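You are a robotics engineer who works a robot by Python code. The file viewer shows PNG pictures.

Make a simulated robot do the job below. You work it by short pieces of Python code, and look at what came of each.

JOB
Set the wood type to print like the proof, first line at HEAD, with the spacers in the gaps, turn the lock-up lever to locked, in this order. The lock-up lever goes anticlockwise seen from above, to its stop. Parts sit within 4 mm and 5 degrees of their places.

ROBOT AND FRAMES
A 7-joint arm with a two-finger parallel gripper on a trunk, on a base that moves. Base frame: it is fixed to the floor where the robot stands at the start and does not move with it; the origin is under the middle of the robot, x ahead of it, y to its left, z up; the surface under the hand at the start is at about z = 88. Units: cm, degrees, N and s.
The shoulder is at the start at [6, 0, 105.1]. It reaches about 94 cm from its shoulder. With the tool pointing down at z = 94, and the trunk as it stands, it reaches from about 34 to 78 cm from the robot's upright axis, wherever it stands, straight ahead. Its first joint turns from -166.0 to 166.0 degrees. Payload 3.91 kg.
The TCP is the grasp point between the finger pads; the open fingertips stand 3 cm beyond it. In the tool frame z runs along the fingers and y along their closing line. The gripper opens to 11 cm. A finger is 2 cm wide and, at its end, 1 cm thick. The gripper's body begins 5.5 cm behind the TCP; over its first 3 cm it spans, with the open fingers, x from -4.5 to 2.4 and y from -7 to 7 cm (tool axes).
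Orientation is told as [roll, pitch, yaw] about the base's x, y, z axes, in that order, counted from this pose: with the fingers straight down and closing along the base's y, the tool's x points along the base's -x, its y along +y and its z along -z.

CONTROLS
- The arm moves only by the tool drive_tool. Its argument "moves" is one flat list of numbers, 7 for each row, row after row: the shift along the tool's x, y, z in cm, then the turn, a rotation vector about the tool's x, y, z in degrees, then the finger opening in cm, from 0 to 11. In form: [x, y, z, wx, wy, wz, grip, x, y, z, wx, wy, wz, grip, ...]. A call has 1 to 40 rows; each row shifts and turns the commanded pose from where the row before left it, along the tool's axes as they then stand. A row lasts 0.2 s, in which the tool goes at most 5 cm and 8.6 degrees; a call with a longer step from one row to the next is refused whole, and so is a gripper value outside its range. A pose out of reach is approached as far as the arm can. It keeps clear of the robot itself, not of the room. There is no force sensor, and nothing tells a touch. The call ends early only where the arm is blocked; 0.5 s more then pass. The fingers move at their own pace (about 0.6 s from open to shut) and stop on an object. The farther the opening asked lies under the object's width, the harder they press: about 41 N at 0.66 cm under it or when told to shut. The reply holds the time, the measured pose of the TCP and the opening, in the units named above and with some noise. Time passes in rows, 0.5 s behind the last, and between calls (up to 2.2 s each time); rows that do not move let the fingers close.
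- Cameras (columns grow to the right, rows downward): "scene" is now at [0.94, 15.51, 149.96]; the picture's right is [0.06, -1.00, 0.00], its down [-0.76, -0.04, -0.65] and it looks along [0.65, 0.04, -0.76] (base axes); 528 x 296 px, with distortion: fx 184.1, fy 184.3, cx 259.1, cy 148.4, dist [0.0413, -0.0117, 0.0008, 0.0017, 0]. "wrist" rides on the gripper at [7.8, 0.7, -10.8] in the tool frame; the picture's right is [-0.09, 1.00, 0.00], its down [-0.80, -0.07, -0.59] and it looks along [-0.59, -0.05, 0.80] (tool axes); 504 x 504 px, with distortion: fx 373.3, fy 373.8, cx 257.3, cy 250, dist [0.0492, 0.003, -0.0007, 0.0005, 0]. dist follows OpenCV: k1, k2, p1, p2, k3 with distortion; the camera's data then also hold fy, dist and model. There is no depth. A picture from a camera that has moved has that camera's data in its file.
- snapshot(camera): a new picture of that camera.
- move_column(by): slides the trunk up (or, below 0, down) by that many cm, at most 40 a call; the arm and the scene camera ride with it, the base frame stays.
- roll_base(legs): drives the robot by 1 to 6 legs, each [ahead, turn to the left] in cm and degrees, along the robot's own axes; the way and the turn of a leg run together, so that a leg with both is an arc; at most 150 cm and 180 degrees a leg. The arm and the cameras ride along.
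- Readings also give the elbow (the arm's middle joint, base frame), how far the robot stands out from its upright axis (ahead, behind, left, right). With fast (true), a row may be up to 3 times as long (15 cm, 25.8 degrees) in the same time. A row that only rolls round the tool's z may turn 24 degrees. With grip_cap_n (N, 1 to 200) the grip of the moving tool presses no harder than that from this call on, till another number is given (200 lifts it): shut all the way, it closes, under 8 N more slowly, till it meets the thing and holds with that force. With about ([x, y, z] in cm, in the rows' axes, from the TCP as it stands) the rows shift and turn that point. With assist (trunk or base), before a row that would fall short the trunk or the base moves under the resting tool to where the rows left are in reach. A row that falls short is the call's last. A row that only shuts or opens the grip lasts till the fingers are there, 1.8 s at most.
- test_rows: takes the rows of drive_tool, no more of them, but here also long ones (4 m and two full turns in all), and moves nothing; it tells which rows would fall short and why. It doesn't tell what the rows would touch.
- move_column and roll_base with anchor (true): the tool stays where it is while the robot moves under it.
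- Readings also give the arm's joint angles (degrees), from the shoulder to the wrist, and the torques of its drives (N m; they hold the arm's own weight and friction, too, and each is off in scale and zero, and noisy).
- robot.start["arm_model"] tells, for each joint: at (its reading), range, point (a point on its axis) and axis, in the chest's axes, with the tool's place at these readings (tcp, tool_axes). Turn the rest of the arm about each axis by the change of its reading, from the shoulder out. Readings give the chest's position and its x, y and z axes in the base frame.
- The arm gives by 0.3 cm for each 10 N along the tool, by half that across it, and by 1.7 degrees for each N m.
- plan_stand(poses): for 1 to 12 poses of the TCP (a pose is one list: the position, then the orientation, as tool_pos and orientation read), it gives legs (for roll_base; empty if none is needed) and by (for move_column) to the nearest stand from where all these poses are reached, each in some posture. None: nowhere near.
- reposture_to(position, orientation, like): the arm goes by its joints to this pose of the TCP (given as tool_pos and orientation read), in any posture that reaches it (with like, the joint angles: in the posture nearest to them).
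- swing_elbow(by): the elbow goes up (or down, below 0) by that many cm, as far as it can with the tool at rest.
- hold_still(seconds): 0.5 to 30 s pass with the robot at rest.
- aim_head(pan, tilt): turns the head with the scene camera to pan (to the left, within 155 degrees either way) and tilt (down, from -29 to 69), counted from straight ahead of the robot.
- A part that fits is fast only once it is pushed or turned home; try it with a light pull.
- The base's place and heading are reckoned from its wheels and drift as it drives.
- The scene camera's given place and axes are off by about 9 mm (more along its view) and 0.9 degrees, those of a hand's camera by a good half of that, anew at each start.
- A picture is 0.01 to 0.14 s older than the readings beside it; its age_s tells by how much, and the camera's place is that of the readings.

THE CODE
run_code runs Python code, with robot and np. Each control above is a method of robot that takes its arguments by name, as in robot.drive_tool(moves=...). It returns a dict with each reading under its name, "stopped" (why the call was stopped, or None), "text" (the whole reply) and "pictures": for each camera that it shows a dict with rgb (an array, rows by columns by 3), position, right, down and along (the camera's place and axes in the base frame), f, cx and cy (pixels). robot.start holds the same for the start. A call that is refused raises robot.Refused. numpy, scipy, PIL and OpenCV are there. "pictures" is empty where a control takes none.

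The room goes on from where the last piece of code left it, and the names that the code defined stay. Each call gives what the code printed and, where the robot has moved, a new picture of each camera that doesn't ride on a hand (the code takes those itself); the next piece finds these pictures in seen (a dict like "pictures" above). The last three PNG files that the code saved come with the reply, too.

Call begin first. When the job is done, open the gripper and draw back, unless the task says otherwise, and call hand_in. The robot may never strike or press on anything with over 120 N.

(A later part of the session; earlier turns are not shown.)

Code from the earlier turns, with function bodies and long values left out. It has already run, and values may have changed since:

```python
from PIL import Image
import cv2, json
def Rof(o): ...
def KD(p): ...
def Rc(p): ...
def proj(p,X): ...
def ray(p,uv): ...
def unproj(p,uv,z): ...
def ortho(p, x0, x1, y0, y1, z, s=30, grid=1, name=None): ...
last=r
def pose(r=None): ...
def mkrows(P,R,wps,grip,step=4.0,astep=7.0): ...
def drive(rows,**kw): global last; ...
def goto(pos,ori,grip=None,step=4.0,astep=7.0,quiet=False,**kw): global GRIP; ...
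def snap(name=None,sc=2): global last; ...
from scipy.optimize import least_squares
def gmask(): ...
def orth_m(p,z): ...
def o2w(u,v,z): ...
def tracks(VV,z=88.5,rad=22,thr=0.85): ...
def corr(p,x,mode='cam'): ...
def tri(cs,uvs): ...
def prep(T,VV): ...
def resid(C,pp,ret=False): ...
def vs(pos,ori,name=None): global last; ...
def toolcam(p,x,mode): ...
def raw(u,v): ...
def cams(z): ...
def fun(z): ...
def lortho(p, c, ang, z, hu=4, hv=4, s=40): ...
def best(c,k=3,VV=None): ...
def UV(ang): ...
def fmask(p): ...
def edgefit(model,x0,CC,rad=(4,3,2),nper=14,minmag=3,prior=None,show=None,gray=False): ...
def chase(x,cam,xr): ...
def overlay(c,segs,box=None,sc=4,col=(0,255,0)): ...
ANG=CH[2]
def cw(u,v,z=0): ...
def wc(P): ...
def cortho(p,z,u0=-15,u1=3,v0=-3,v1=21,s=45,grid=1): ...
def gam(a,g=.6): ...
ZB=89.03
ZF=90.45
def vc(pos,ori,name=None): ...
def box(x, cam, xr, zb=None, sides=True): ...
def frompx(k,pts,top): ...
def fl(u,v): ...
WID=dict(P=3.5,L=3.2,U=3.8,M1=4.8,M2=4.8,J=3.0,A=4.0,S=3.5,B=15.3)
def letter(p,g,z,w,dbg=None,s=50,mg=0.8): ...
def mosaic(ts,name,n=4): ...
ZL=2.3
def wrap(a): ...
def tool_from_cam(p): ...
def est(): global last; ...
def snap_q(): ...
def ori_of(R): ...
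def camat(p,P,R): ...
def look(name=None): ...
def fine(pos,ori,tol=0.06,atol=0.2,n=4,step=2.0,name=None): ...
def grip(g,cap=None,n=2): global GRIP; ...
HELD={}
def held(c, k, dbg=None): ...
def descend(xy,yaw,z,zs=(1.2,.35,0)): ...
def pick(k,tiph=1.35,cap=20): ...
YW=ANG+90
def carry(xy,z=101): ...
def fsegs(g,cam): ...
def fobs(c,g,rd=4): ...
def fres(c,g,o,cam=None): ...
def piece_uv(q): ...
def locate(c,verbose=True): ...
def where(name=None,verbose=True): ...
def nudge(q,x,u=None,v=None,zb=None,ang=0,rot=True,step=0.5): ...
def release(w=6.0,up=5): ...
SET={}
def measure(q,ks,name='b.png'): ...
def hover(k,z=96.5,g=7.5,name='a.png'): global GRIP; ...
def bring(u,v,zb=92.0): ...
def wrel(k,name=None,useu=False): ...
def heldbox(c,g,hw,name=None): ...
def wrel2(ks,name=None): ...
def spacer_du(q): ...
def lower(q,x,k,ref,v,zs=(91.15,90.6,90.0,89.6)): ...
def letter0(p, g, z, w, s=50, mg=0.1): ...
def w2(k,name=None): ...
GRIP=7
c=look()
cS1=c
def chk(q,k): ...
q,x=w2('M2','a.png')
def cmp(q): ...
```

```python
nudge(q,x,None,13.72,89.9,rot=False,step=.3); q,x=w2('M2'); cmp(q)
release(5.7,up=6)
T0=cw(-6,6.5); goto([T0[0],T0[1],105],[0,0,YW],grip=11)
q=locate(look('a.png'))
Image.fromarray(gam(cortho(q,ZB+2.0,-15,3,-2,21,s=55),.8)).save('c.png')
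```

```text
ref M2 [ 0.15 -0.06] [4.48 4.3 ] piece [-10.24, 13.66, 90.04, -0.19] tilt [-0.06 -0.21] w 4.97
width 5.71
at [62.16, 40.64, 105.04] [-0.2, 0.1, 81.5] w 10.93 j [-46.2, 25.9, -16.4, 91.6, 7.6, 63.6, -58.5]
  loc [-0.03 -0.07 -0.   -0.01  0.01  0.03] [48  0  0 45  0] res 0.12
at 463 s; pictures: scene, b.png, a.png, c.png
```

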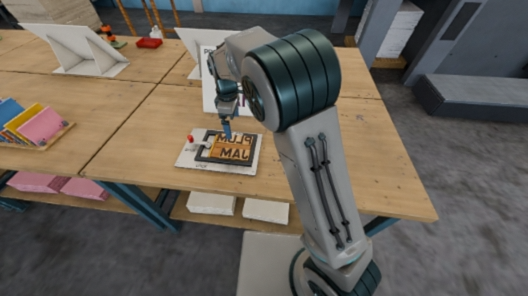

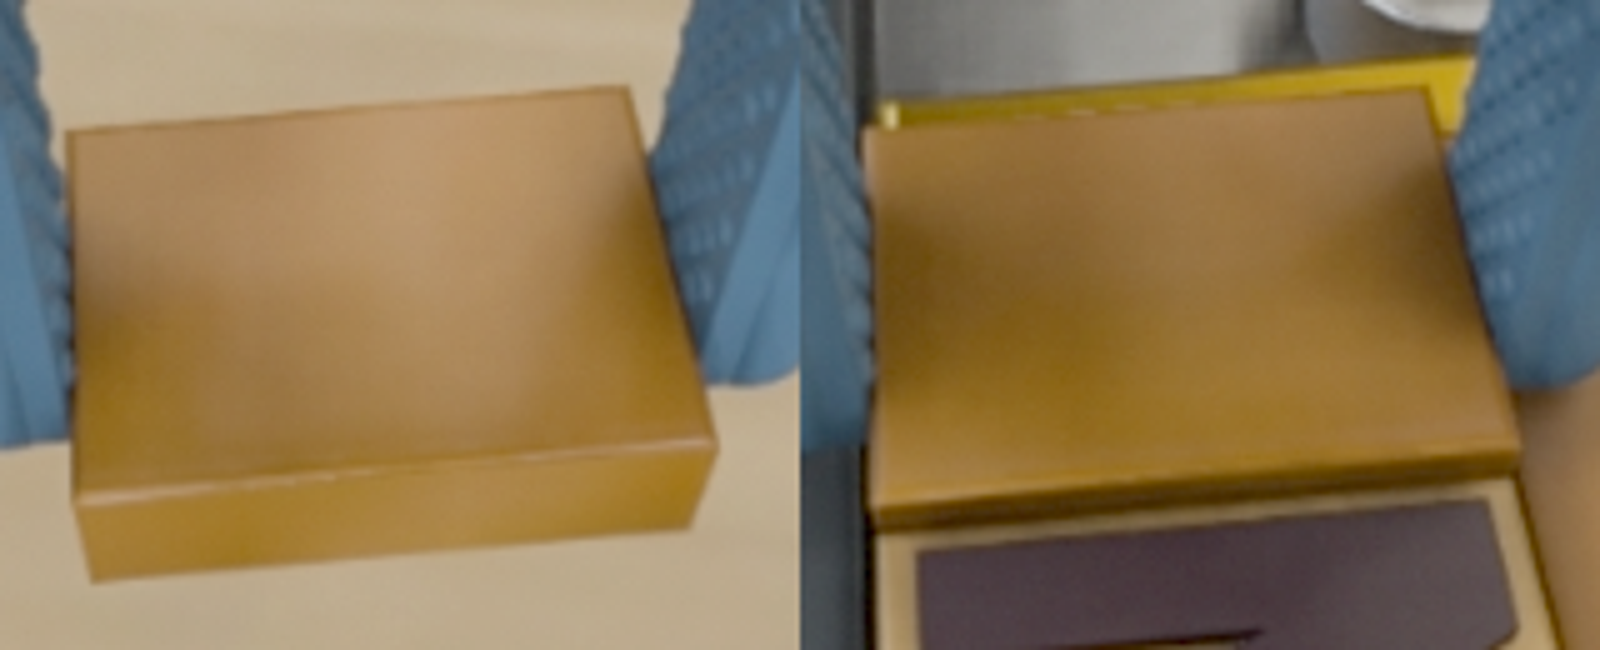

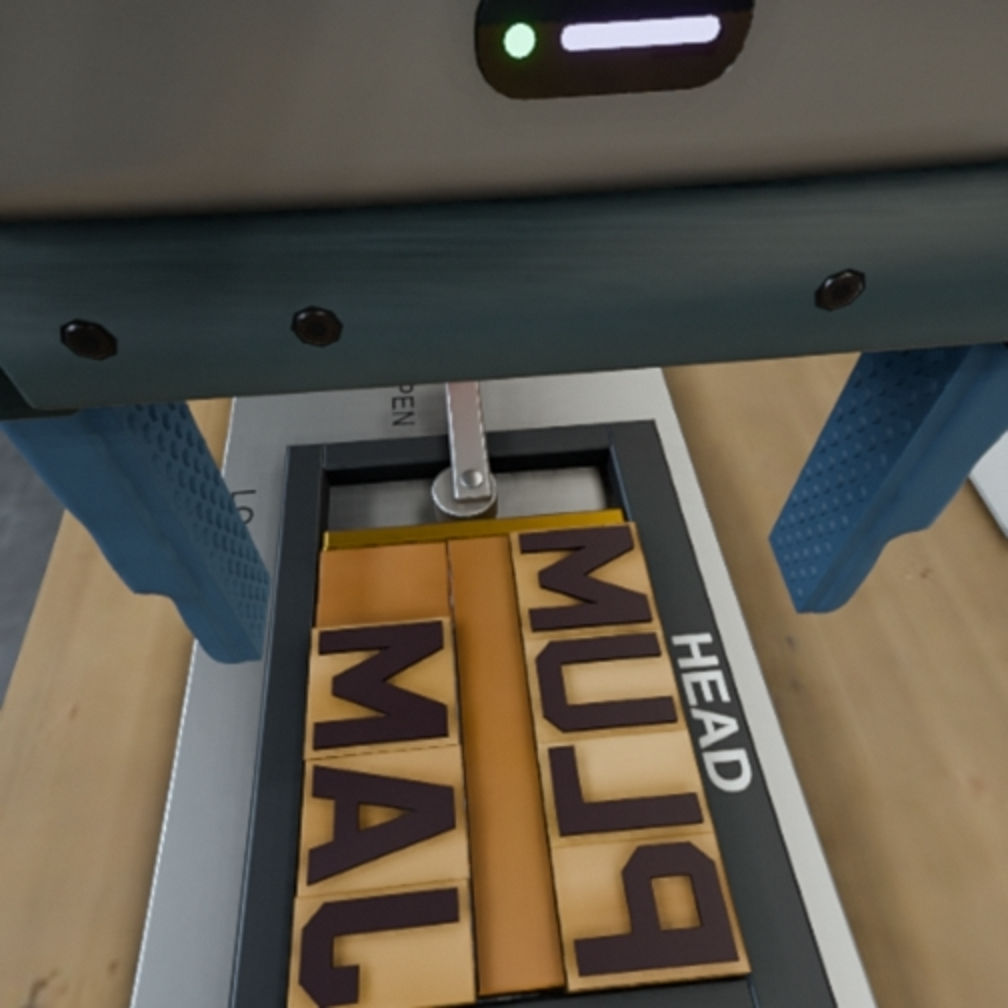

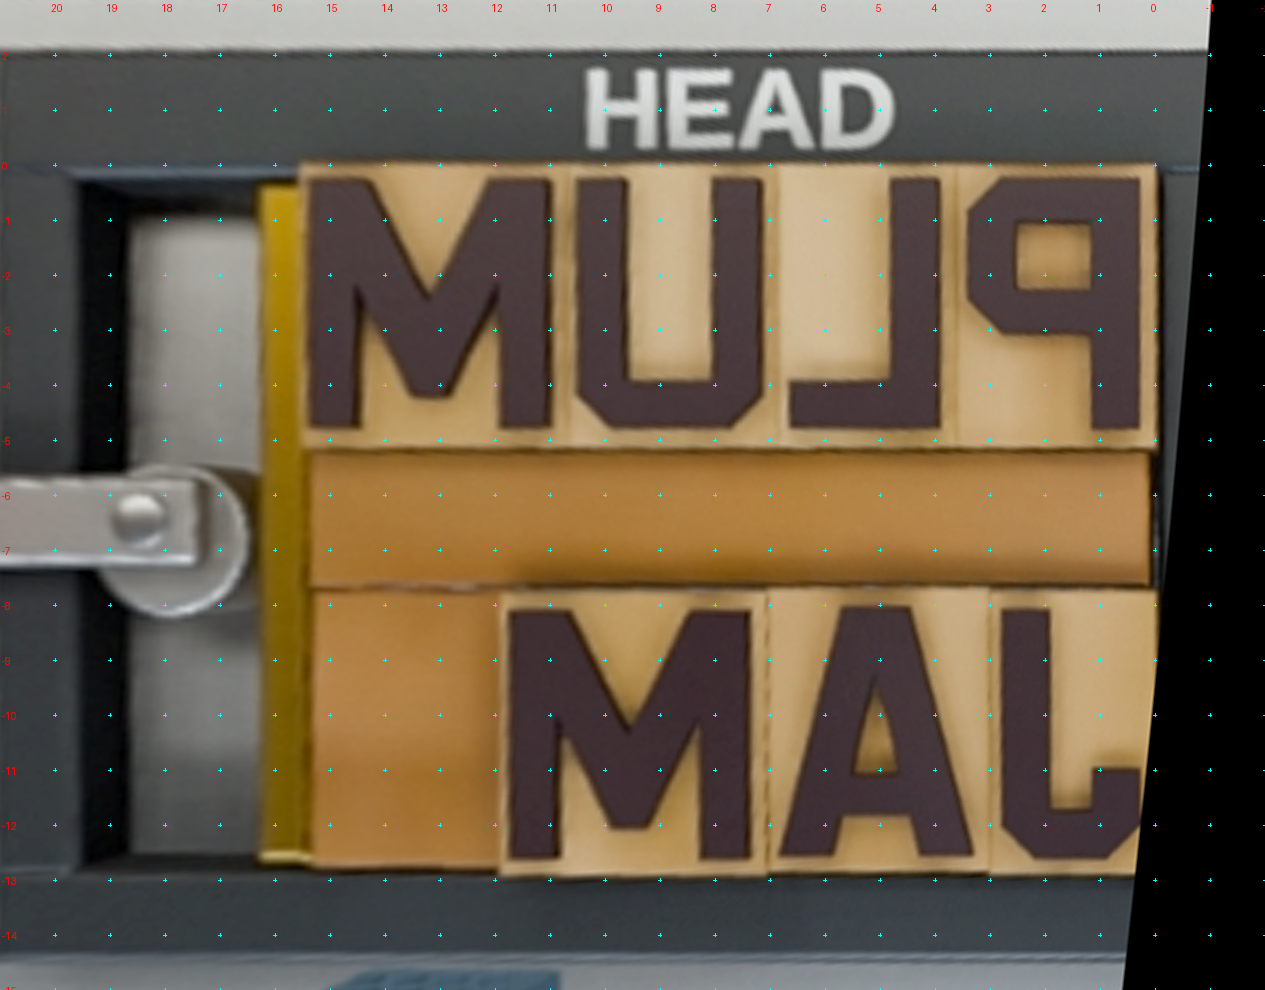

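```python
T0=cw(-10,12); goto([T0[0],T0[1],106],[0,0,35])
T0=cw(-12,9); goto([T0[0],T0[1],104],[0,0,ANG]); K0=locate(look('a.png'))
T0=cw(-8,23); goto([T0[0],T0[1],104],[0,0,ANG]); K1=locate(look('b.png'))
T0=cw(-7,22); goto([T0[0],T0[1],104],[0,0,YW]); K2=locate(look('c.png'))
```

```text
at [58.72, 47.0, 106.02] [0.0, 0.2, 35.1] w 10.93 j [-58.3, 27.3, -23.2, 89.0, 11.4, 66.4, -7.1]
at [56.57, 44.18, 103.96] [0.2, -0.1, -8.5] w 10.93 j [-66.3, 24.9, -33.5, 98.8, 15.5, 60.8, 31.2]
  loc [0.02 0.04 0.01 0.   0.   0.08] [38  0 35 19  0] res 0.15
at [62.44, 57.33, 104.11] [0.0, -0.1, -8.3] w 10.93 j [-63.1, 44.4, -30.0, 65.3, 21.1, 75.5, 38.6]
  loc [-0.01  0.01 -0.    0.    0.    0.07] [23  0  0 39  0] res 0.13
at [63.53, 56.3, 103.79] [0.0, 0.1, 81.7] w 10.93 j [-51.7, 42.1, -10.6, 65.1, 7.4, 73.4, -45.0]
  loc [ 0.09  0.02  0.    0.   -0.   -0.02] [14  0  0 44  0] res 0.11
at 473 s; pictures: scene, a.png, b.png, c.png
```

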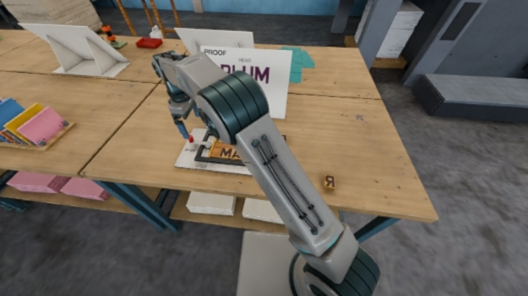

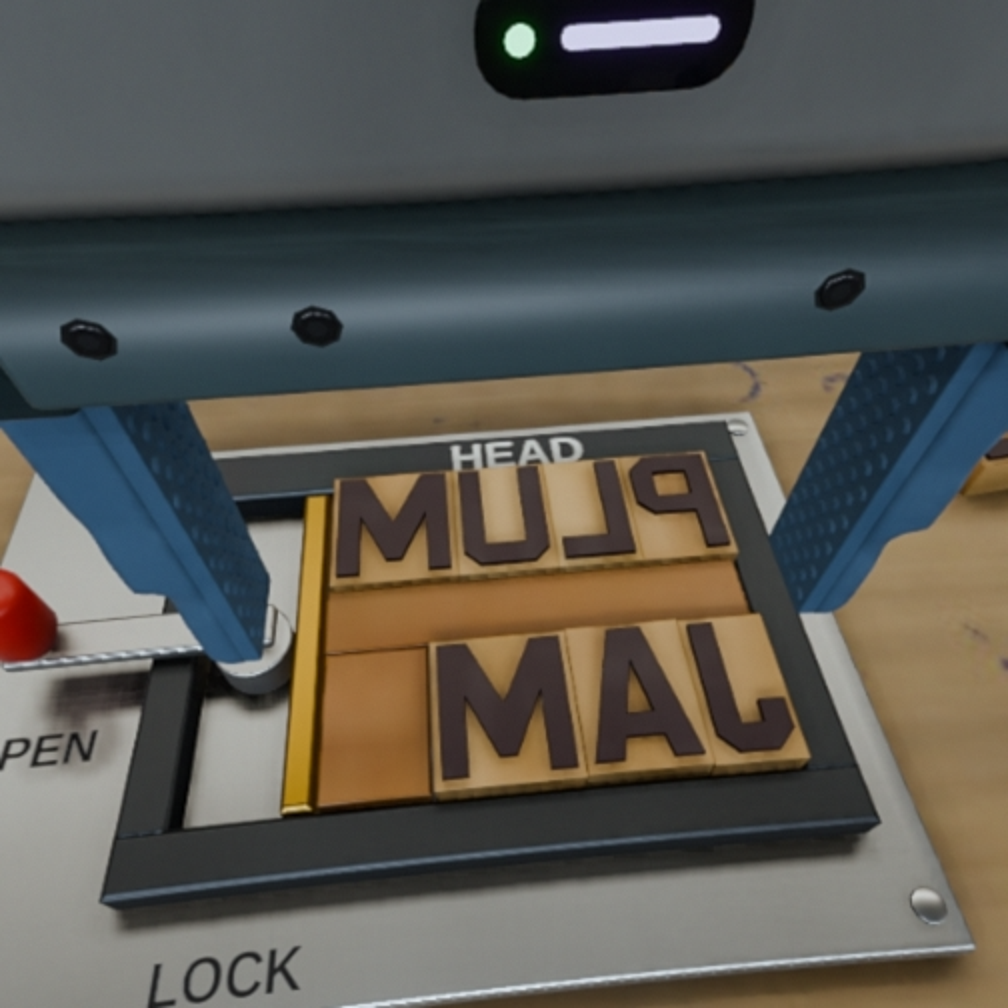

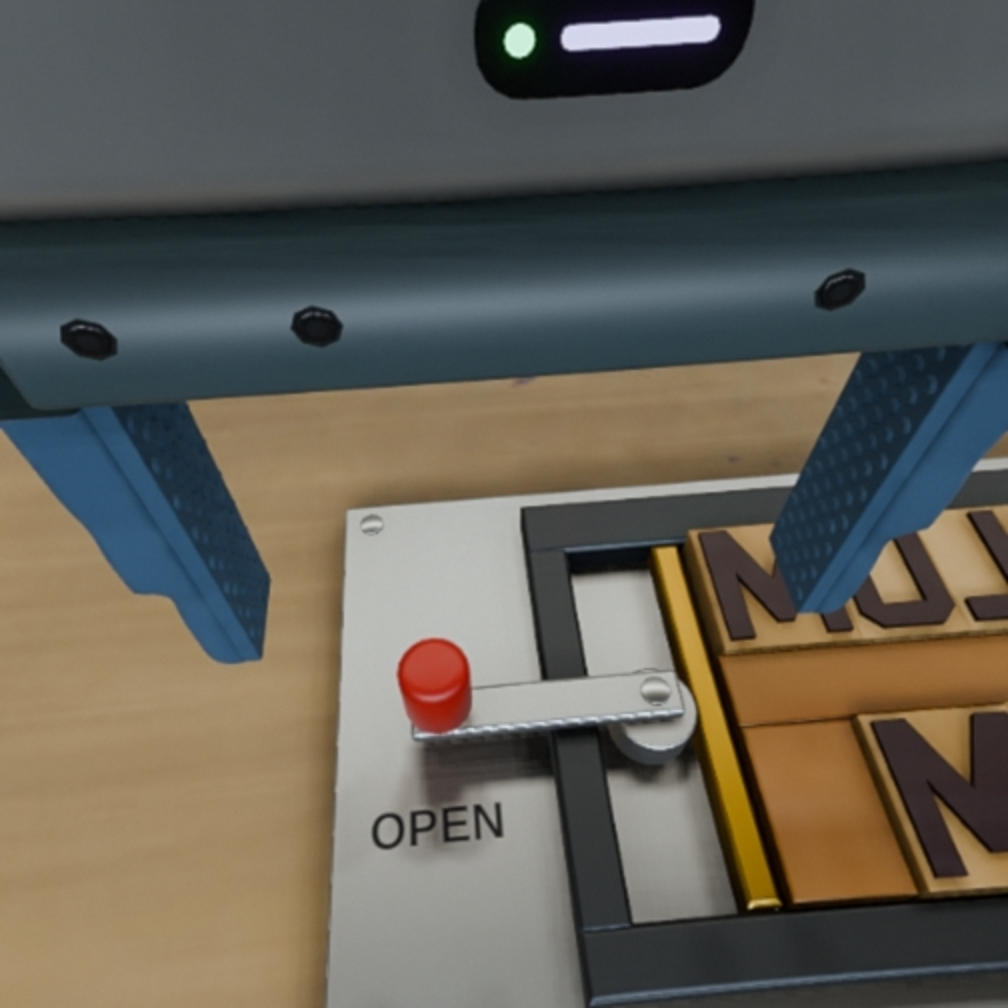

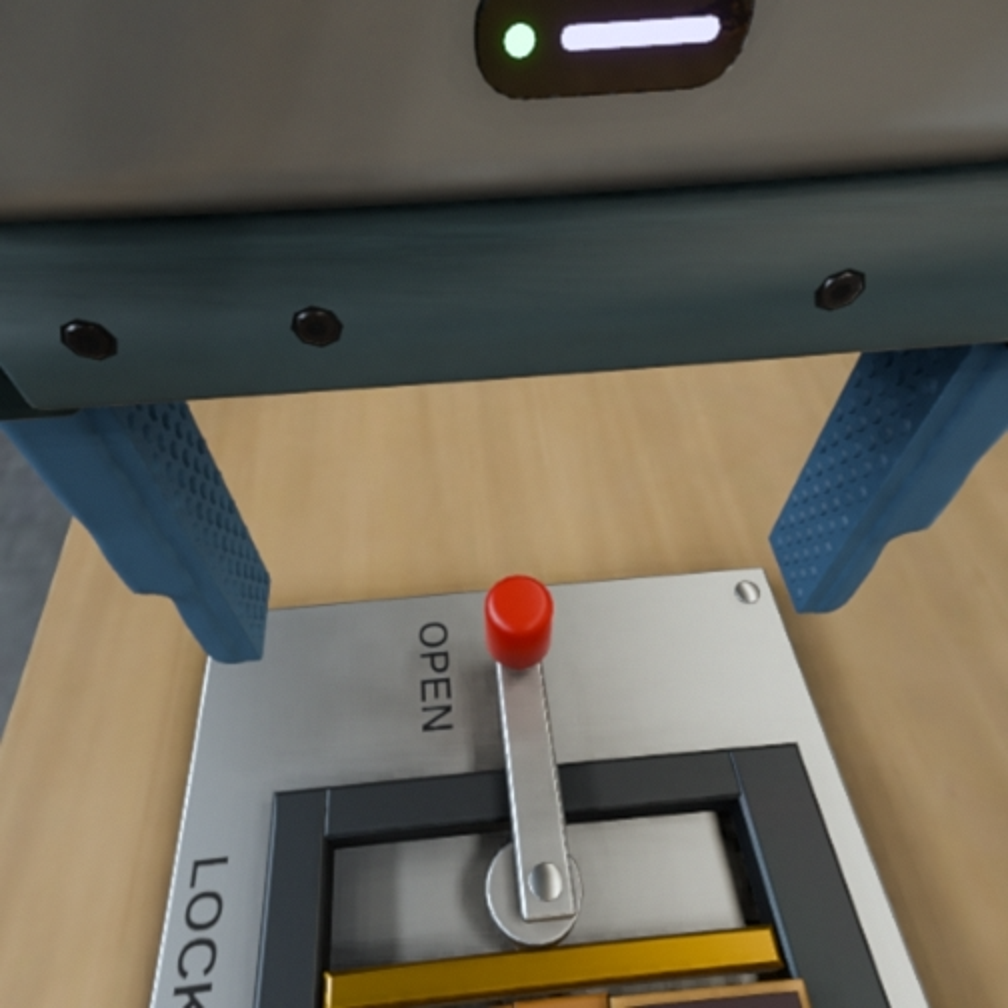

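```python
PV=tri([K1,K2],[fl(655,690),fl(547,881)]); print('pivot',wc(PV).round(2))
KT=tri([K1,K2],[fl(434,670),fl(519,605)]); print('knob top',wc(KT).round(2))
print('lever corner',wc(tri([K1,K2],[fl(682,712),fl(524,919)])).round(2))
# fit a cylinder to the red silhouettes
def redc(c):
    r=c['rgb'].astype(int); m=((r[...,0]>1.9*r[...,1])&(r[...,0]>1.9*r[...,2])&(r[...,0]>55)&(abs(r[...,1]-r[...,2])<18)).astype(np.uint8)
    cn,_=cv2.findContours(m,cv2.RETR_EXTERNAL,cv2.CHAIN_APPROX_NONE); return max(cn,key=cv2.contourArea).reshape(-1,2).astype(float)
dirs=np.array([[np.cos(a),np.sin(a)] for a in np.linspace(0,2*np.pi,24,endpoint=False)])
def cyl(y):
    a=np.linspace(0,2*np.pi,60); b=.2
    return np.vstack([cw(y[0],y[1],z)+r_*np.c_[np.cos(a),np.sin(a),0*a] for z,r_ in((y[2],y[4]-b),(y[2]-b,y[4]),(y[3]+b,y[4]),(y[3],y[4]-b))])
Cn=[(c_,redc(c_)) for c_ in(K1,K2)]
s=least_squares(lambda y:np.concatenate([(proj(c_,cyl(y))@dirs.T).max(0)-(cn@dirs.T).max(0)-.5 for c_,cn in Cn]),[-6.45,25.3,95,92,1]); KN=s.x; print(KN.round(2),np.abs(s.fun).mean())
```

```text
pivot [-6.4  18.25 91.24]
knob top [-6.43 25.44 94.3 ]
lever corner [-7.13 17.44 90.94]
[-6.45 25.41 94.02 92.    1.09] 1.4729171416738038
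at 473 s; pictures: none, as the robot has not moved
```

```python
PU,PVv,RL=-6.43,18.27,7.1
def arc(th,z=95.1):
    a=np.radians(th); return cw(PU-RL*np.sin(a),PVv+RL*np.cos(a),z),Rof([0,0,YW+th])
P0,_=arc(0)
goto([P0[0],P0[1],100],[0,0,YW],grip=5)
c=descend(P0[:2],YW,95.1,zs=(2.5,.8,0)); c=look('a.png')
rows=mkrows(c['P'],c['R'],[arc(t) for t in range(5,96,5)],5,2,7)
print(robot.test_rows(moves=[float(v) for r_ in rows for v in r_])['text'])
grip(0,cap=30); c=look('b.png'); print(wc(c['P']).round(2),last['joint torques'])
```

```text
at [64.28, 59.46, 100.18] [0.4, -0.1, 81.7] w 7.96 j [-52.3, 48.7, -9.7, 59.0, 7.9, 73.0, -43.0]
down [64.38 59.46 95.06] want [64.41 59.56 95.1 ] [-0.27  0.1  81.55]
every row is in reach
width 2.13
[-6.51 25.33 95.04] [1.2, -24.4, -1.52, -8.12, -0.15, -0.18, -0.07]
at 481 s; pictures: scene, a.png, b.png
```

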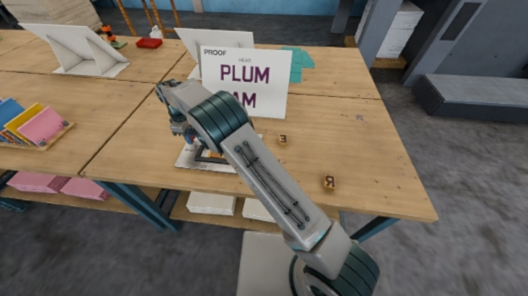

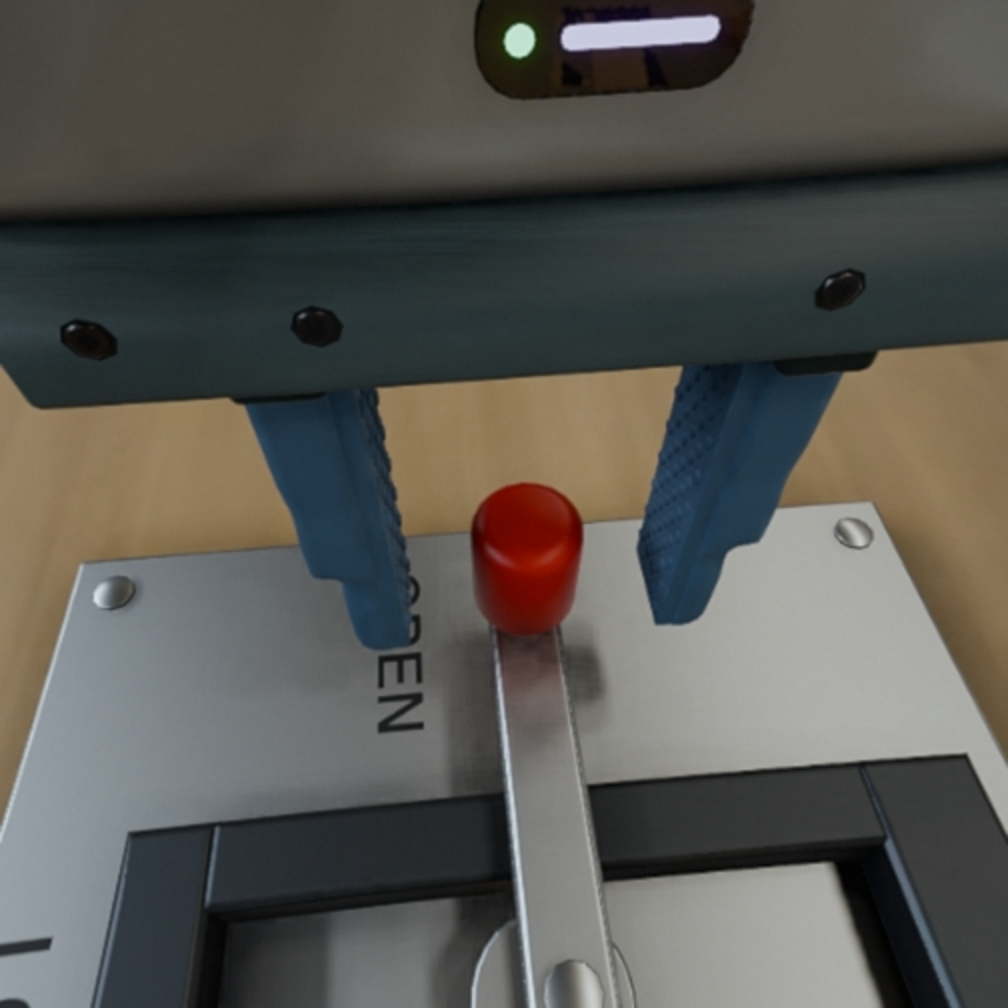

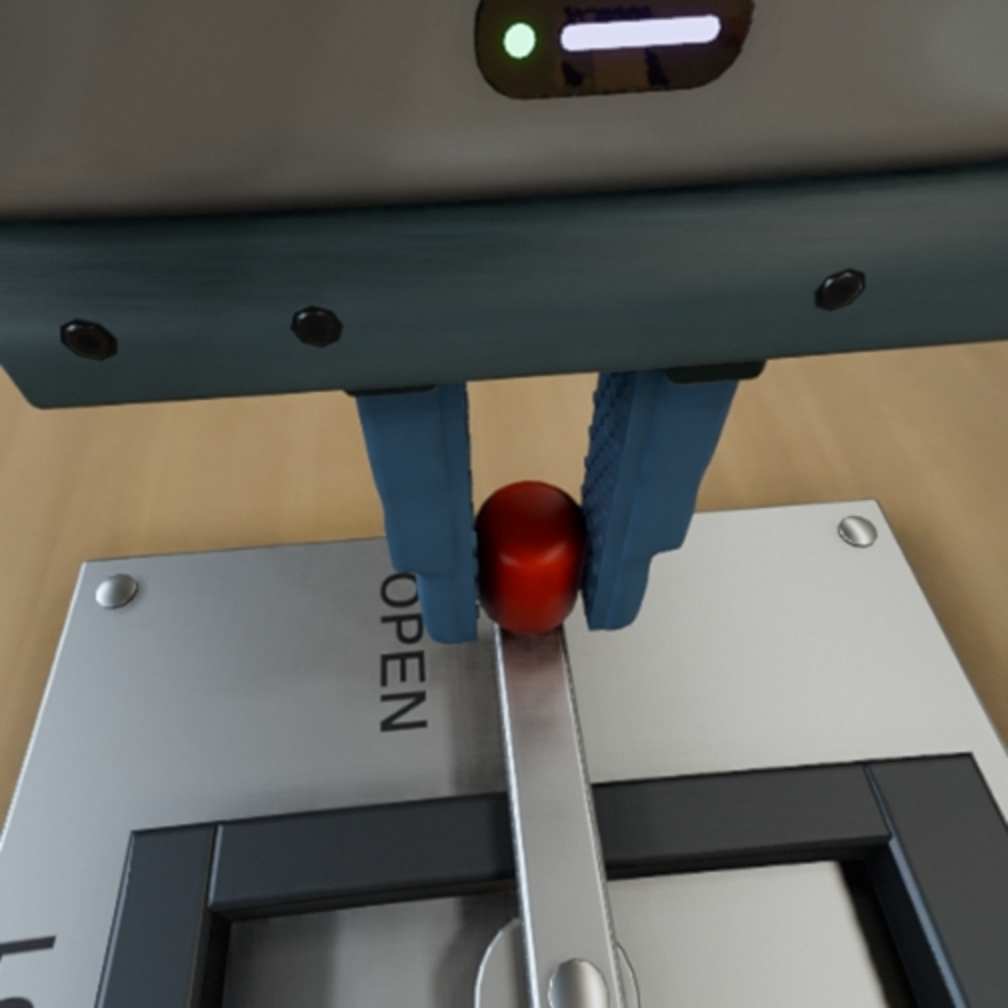

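```python
TH=0
def turn(d,n,name=None):
    global TH
    ok=drive([[0,0,0,0,0,-d/n,0]]*n,about=[7.1,0,0]); TH+=d
    c=look(name); w=wc(c['P']); a=np.degrees(np.arctan2(PU-w[0],w[1]-PVv)); o=ori_of(c['R'])
    print('cmd',TH,'meas',round(a,1),'r',round(np.hypot(PU-w[0],w[1]-PVv),2),'z',round(w[2],2),'ori',o[:2].round(1),round(wrap(o[2]-YW),1),'w',last['width'],last['joint torques']); assert ok
    return c,a
for i in range(4):
    c,a=turn(15,5,'a.png')
    assert TH-a<4
```

```text
cmd 15 meas 15.7 r 7.01 z 95.01 ori [-0.1  0.1] 15.3 w 2.16 [1.67, -22.02, -1.38, -6.53, -0.36, 0.16, -0.15]
cmd 30 meas 30.4 r 7.03 z 95.07 ori [ 0.  -0.1] 30.0 w 2.16 [2.06, -22.95, -1.35, -7.25, -0.41, 0.26, -0.09]
cmd 45 meas 45.2 r 7.17 z 95.09 ori [-0.  0.] 45.0 w 2.16 [1.97, -22.2, -1.03, -7.29, -0.42, 0.06, -0.08]
cmd 60 meas 59.9 r 7.1 z 95.06 ori [-0.   0.1] 60.2 w 2.16 [1.16, -23.17, -0.16, -9.21, -0.16, -0.32, 0.0]
at 488 s; pictures: scene, a.png
```

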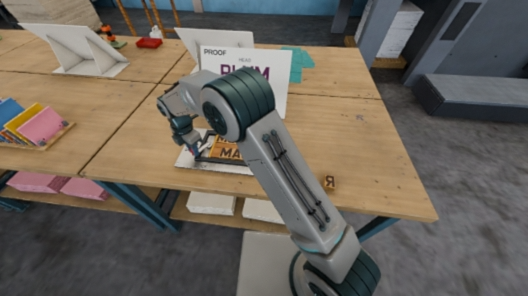

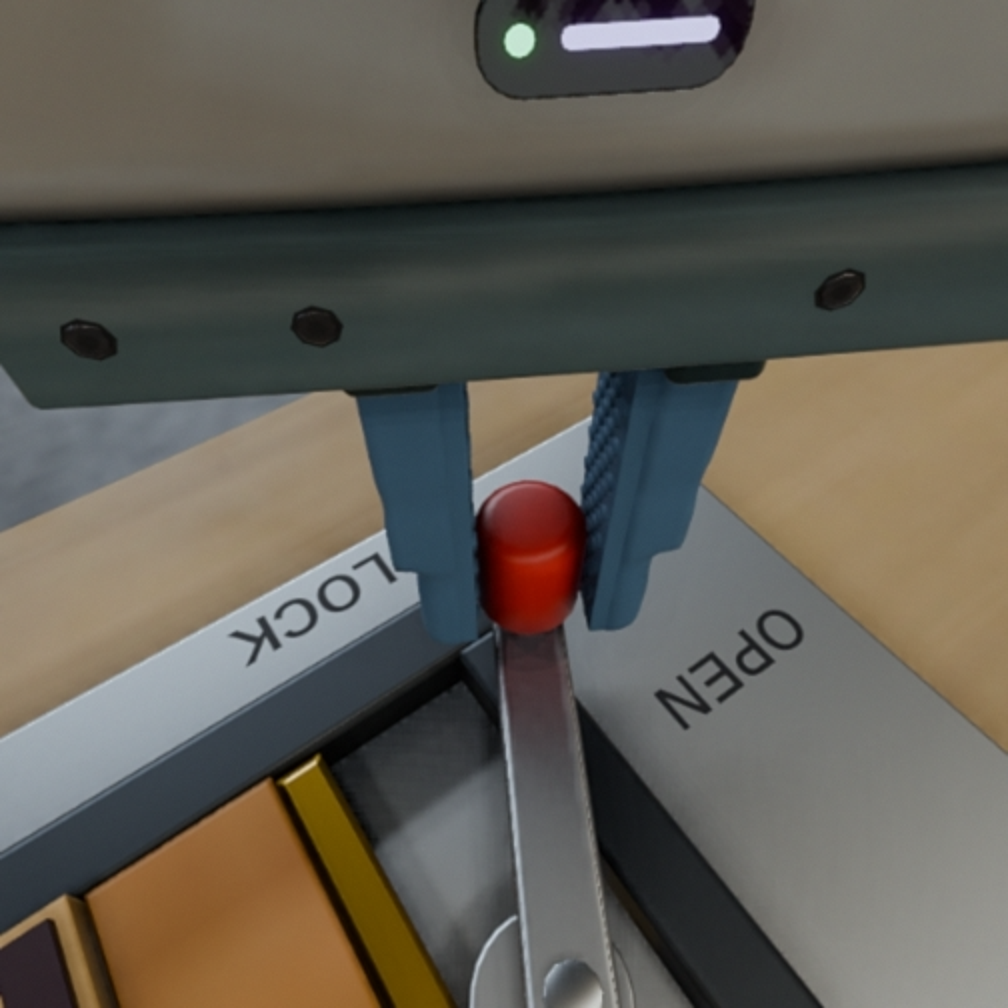

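```python
for d,n in((10,4),(8,4),(5,3),(4,2),(3,2)):
    c,a=turn(d,n,'a.png')
    if TH-a>2.5: break
```

```text
cmd 70 meas 70.5 r 7.18 z 95.04 ori [0.  0.1] 70.4 w 2.16 [2.03, -21.06, -0.59, -6.97, -0.33, 0.28, 0.07]
cmd 78 meas 78.1 r 7.07 z 95.04 ori [0.1 0.1] 78.5 w 2.16 [2.62, -20.66, -0.97, -6.98, -0.48, 0.22, 0.02]
cmd 83 meas 82.9 r 7.15 z 95.03 ori [0.1 0.1] 83.3 w 2.16 [2.55, -20.62, -0.65, -7.32, -0.46, 0.03, 0.01]
cmd 87 meas 87.4 r 7.16 z 95.04 ori [-0.  0.] 87.5 w 2.16 [2.4, -20.55, -0.46, -7.78, -0.45, -0.19, 0.01]
cmd 90 meas 89.9 r 7.12 z 94.98 ori [-0. -0.] 90.4 w 2.16 [2.27, -19.84, -0.33, -7.2, -0.34, 0.1, 0.08]
at 495 s; pictures: scene, a.png
```

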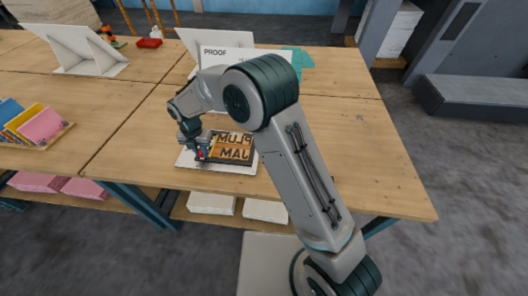

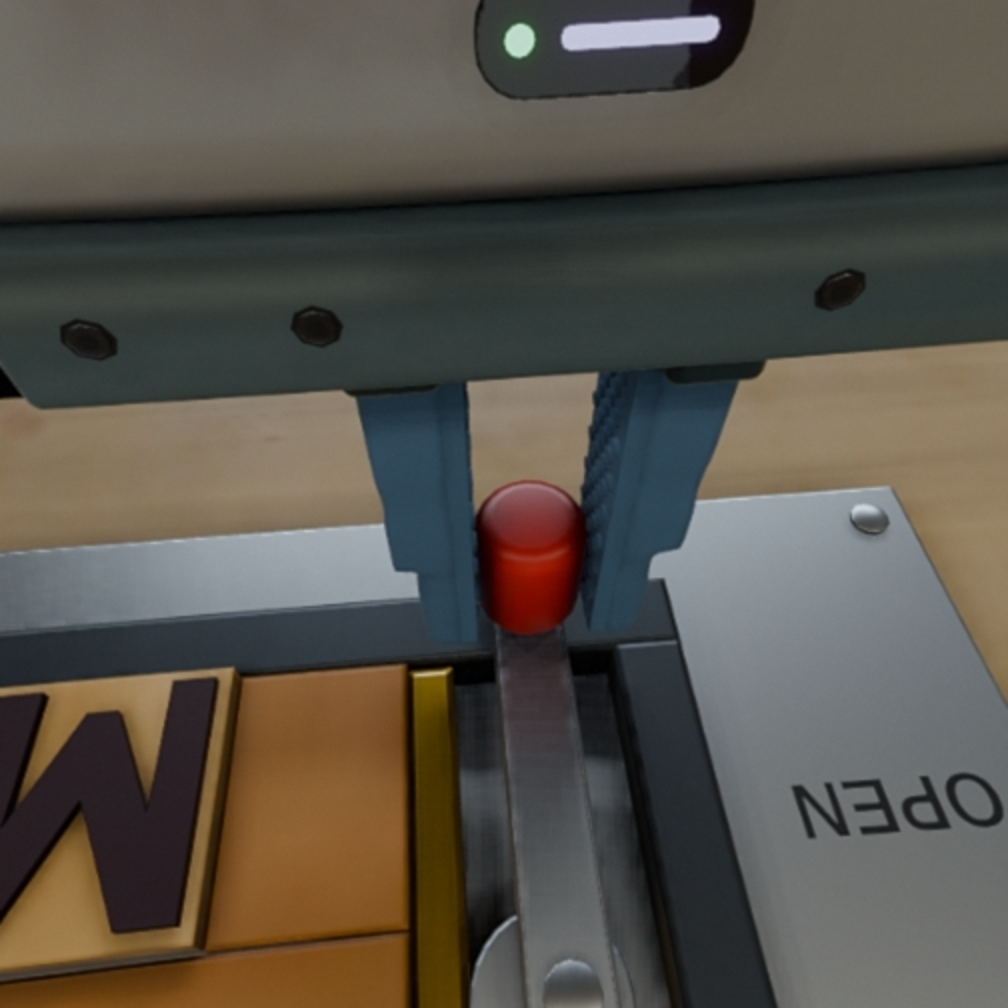

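```python
for i in range(5):
    c,a=turn(1.5,1,'a.png')
    if TH-a>2.2 or abs(last['joint torques'][0]-2.3)>3: break
```

```text
cmd 91.5 meas 90.2 r 7.19 z 95.07 ori [-0. -0.] 91.1 w 2.16 [2.59, -19.68, -0.76, -6.12, -0.71, 0.67, -0.26]
cmd 93.0 meas 89.9 r 7.09 z 95.04 ori [-0.2  0. ] 92.8 w 2.15 [3.77, -19.74, -1.79, -4.64, -0.98, 1.49, -0.29]
at 497 s; pictures: scene, a.png
```

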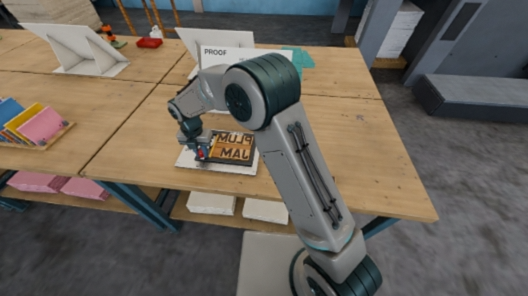

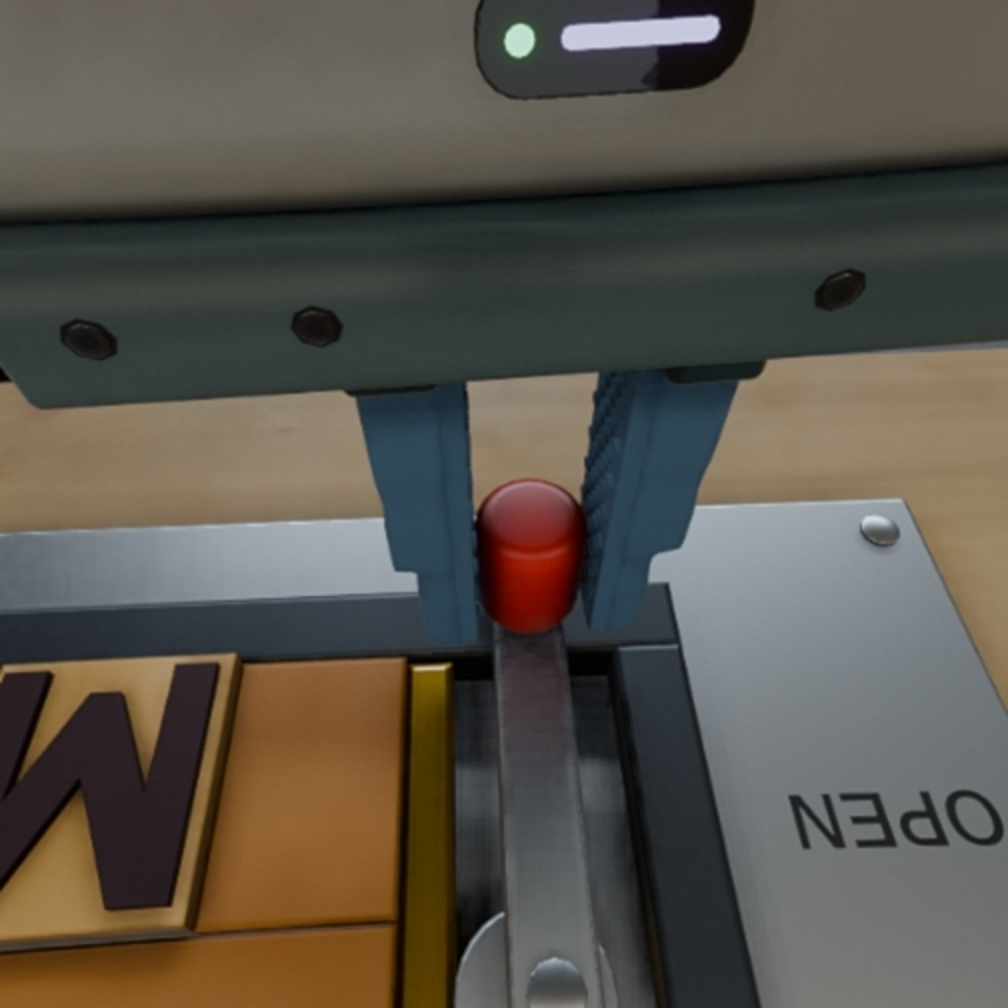

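```python
c,a=turn(-1.5,1)
grip(5,n=3)
P,R=pose(); drive(mkrows(P,R,[(P+[0,0,4],R),(P+[0,0,10],R)],GRIP,2,5))
GRIP=11
T0=cw(-7,12); goto([T0[0],T0[1],107],[0,0,YW+20])
T0=cw(-6,5); goto([T0[0],T0[1],106],[0,0,YW]); Q1=locate(look())
for k in('P','L','U','M1','J','A','M2'):
    m=letter0(Q1,[*cw(*SET[k][:2])[:2],ANG],ZB+ZL,WID[k]); print(k,wc(m[:2]).round(2),m[3:].round(2))
Image.fromarray(gam(cortho(Q1,ZB+2.0,-19,3,-2,24,s=48),.8)).save('c.png')
T0=cw(-10,10); goto([T0[0],T0[1],108],[0,0,35])
T0=cw(-12,11); goto([T0[0],T0[1],108],[0,0,ANG]); Q2=locate(look('a.png'))
for k in('P','L','U','M1','J','A','M2'):
    m=letter0(Q2,[*cw(*SET[k][:2])[:2],ANG],ZB+ZL,WID[k]); print(k,wc(m[:2]).round(2),m[3:].round(2))
```

```text
cmd 91.5 meas 90.0 r 7.17 z 95.03 ori [0.1 0. ] 92.2 w 2.14 [3.3, -19.77, -1.37, -6.27, -0.6, 0.69, 0.17]
width 5.04
at [61.87, 46.42, 107.0] [0.0, -0.2, 101.3] w 10.97 j [-42.0, 28.4, -3.8, 82.8, 2.1, 68.9, -68.3]
at [61.63, 39.3, 106.08] [0.1, 0.1, 81.8] w 10.97 j [-40.5, 23.4, -10.0, 92.9, 4.3, 64.1, -57.4]
  loc [ 0.04 -0.1  -0.   -0.01  0.    0.03] [50  0  0 47  0] res 0.11
P [-2.53  1.82] [4.4  3.04]
L [-2.56  5.23] [4.46 2.64]
U [-2.57  8.73] [4.4  3.24]
M1 [-2.55 13.02] [4.36 4.2 ]
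J [-10.3    1.53] [4.44 2.4 ]
A [-10.24   5.  ] [4.4  3.14]
M2 [-10.3    9.45] [4.36 4.22]
at [58.81, 44.87, 108.03] [-0.2, 0.2, 34.5] w 10.97 j [-52.1, 23.8, -16.5, 89.8, 6.9, 67.6, -5.1]
at [56.72, 46.22, 107.9] [0.1, -0.2, -7.9] w 10.97 j [-61.6, 23.3, -25.4, 92.2, 10.6, 66.8, 36.8]
  loc [ 0.    0.02 -0.02  0.01  0.    0.01] [41  0 33 27  0] res 0.13
P [-2.37  1.89] [4.76 3.22]
L [-2.4   5.09] [4.82 2.88]
U [-2.56  8.74] [4.51 3.26]
M1 [-2.41 13.06] [4.76 4.28]
J [-10.32   1.53] [4.44 2.4 ]
A [-10.26   5.01] [4.44 3.16]
M2 [-10.33   9.47] [4.42 4.26]
at 509 s; pictures: scene, c.png, a.png
```

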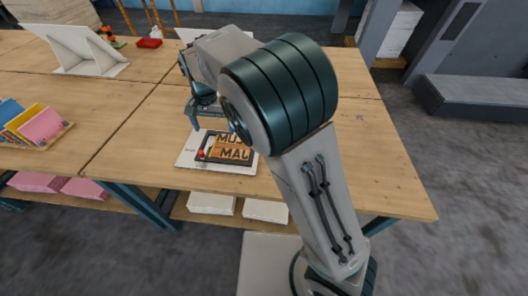

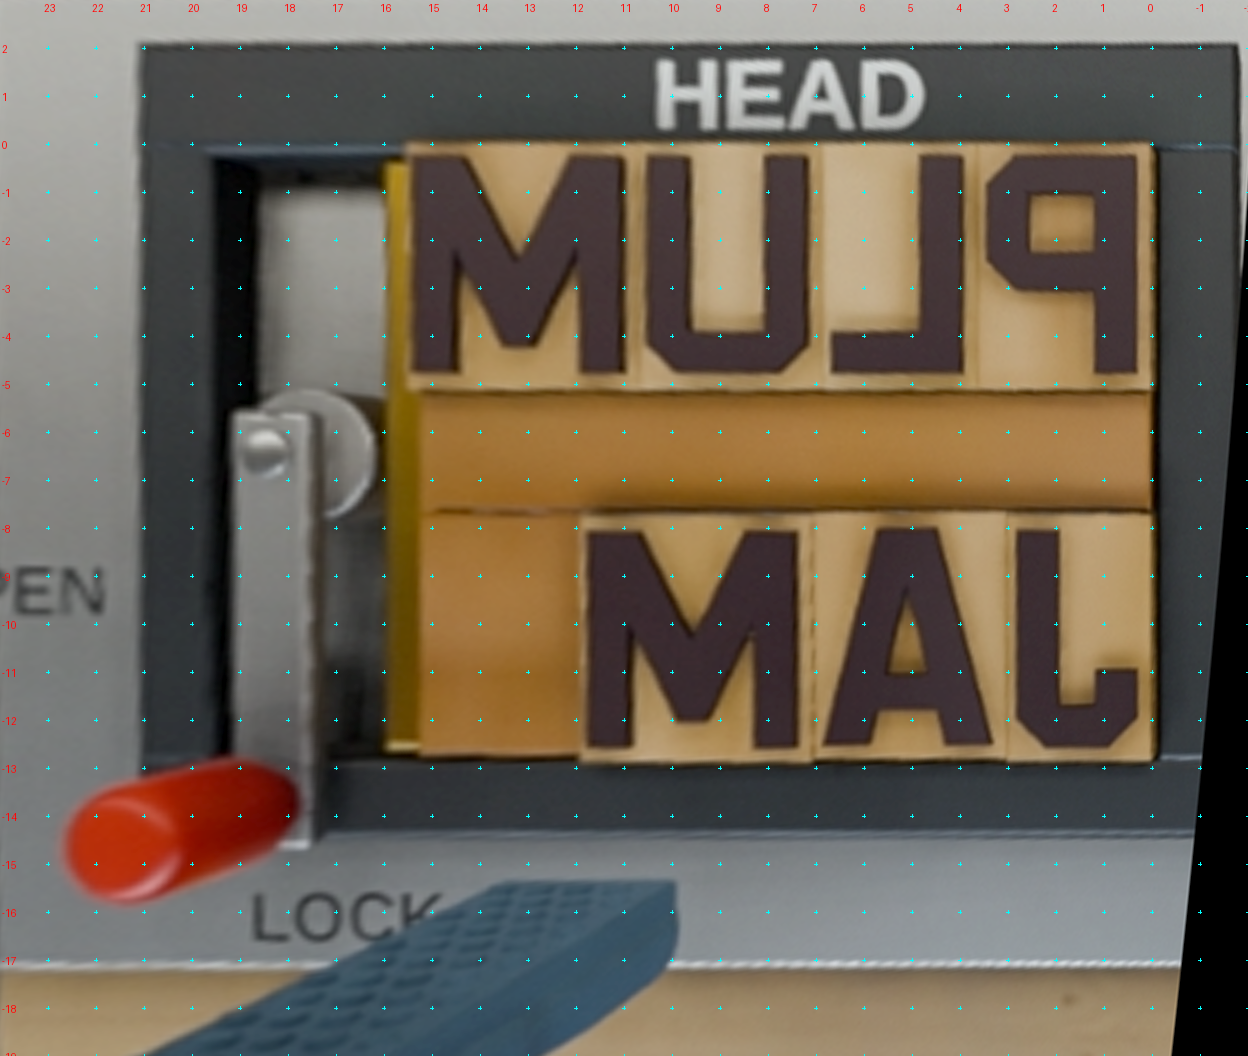

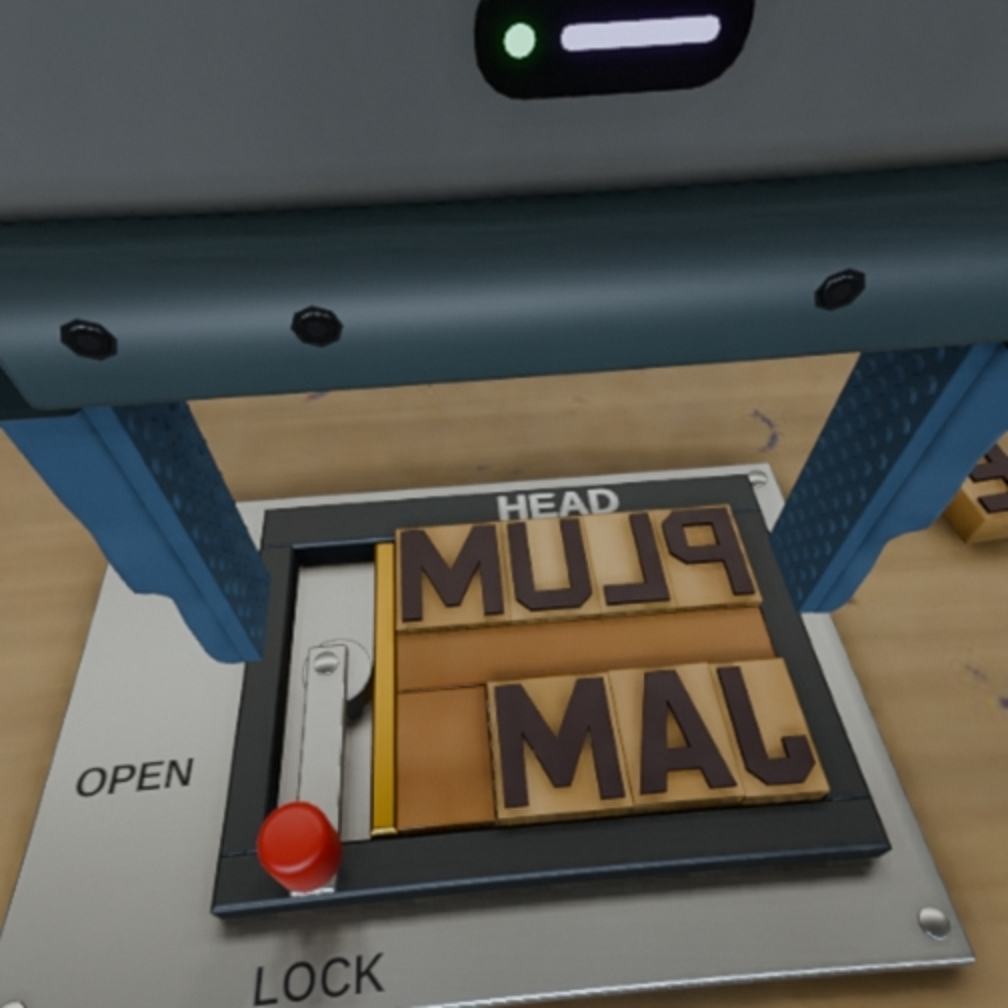

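```python
goto([54,35,116],[0,0,-7]); goto([50,-8,117],[0,0,-7])
last=robot.hold_still(seconds=3)
q=robot.snapshot(camera='scene')['pictures']['scene']
Image.fromarray(q['rgb']).crop((160,30,400,210)).resize((1320,990),Image.BICUBIC).save('s.png'); print(last['width'])
```

```text
at [54.07, 34.93, 115.98] [-0.3, 0.1, -7.1] w 10.97 j [-58.0, 7.4, -28.1, 99.2, 3.5, 74.3, 31.2]
at [50.12, -8.04, 116.99] [0.4, 0.0, -7.1] w 10.97 j [-29.0, 8.1, -64.6, 101.0, 7.8, 75.8, -35.2]
10.97
at 516 s; pictures: scene, s.png
```

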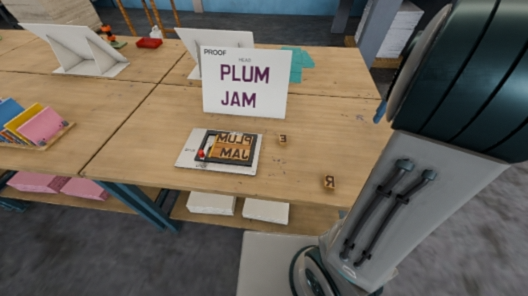

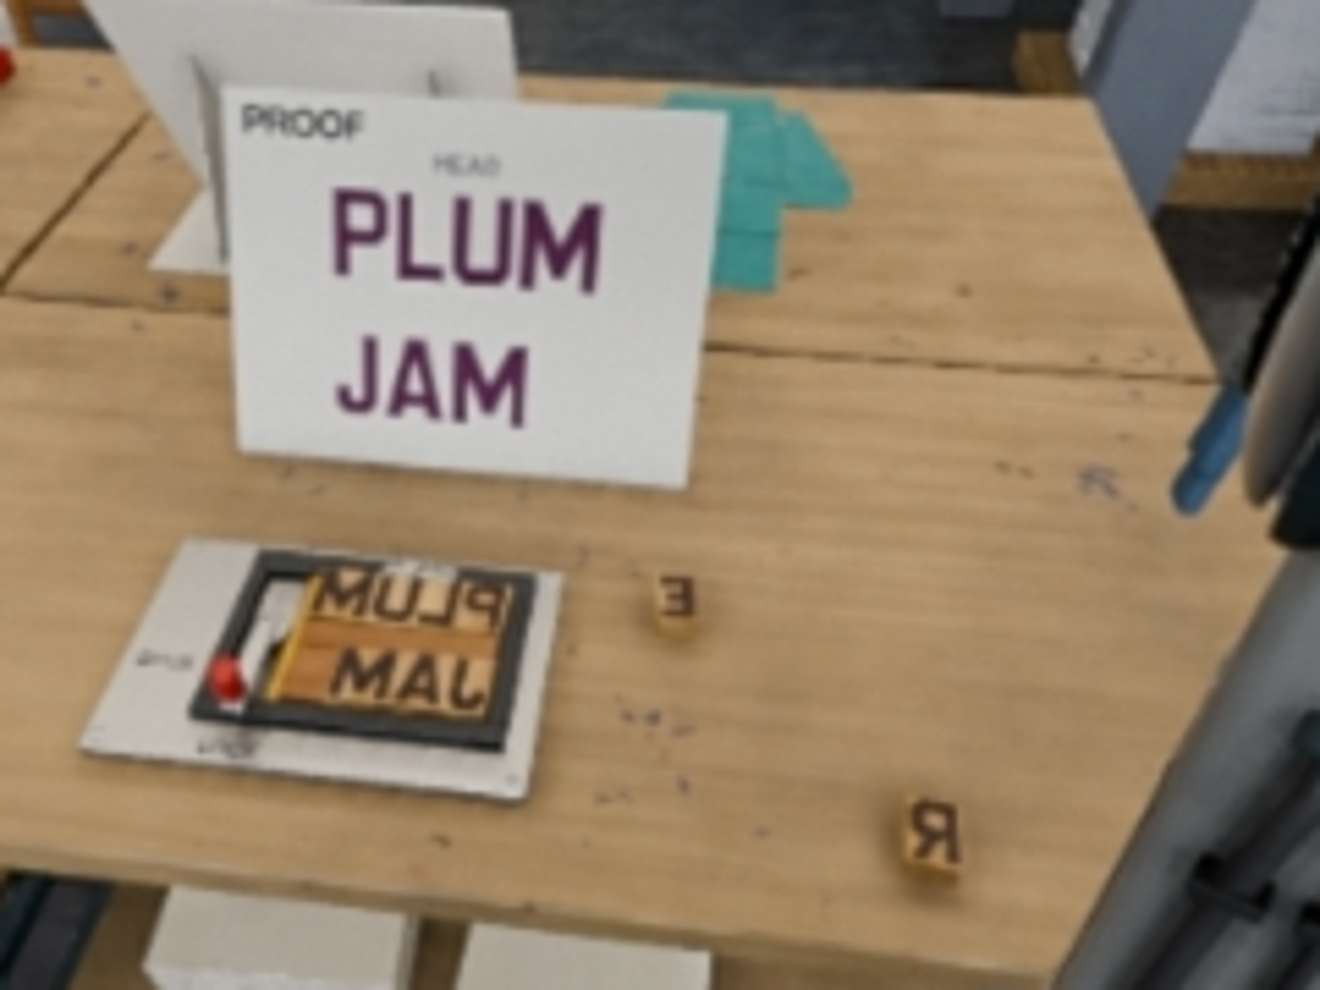

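Request:
hand_in()

```text
Handed in.
```

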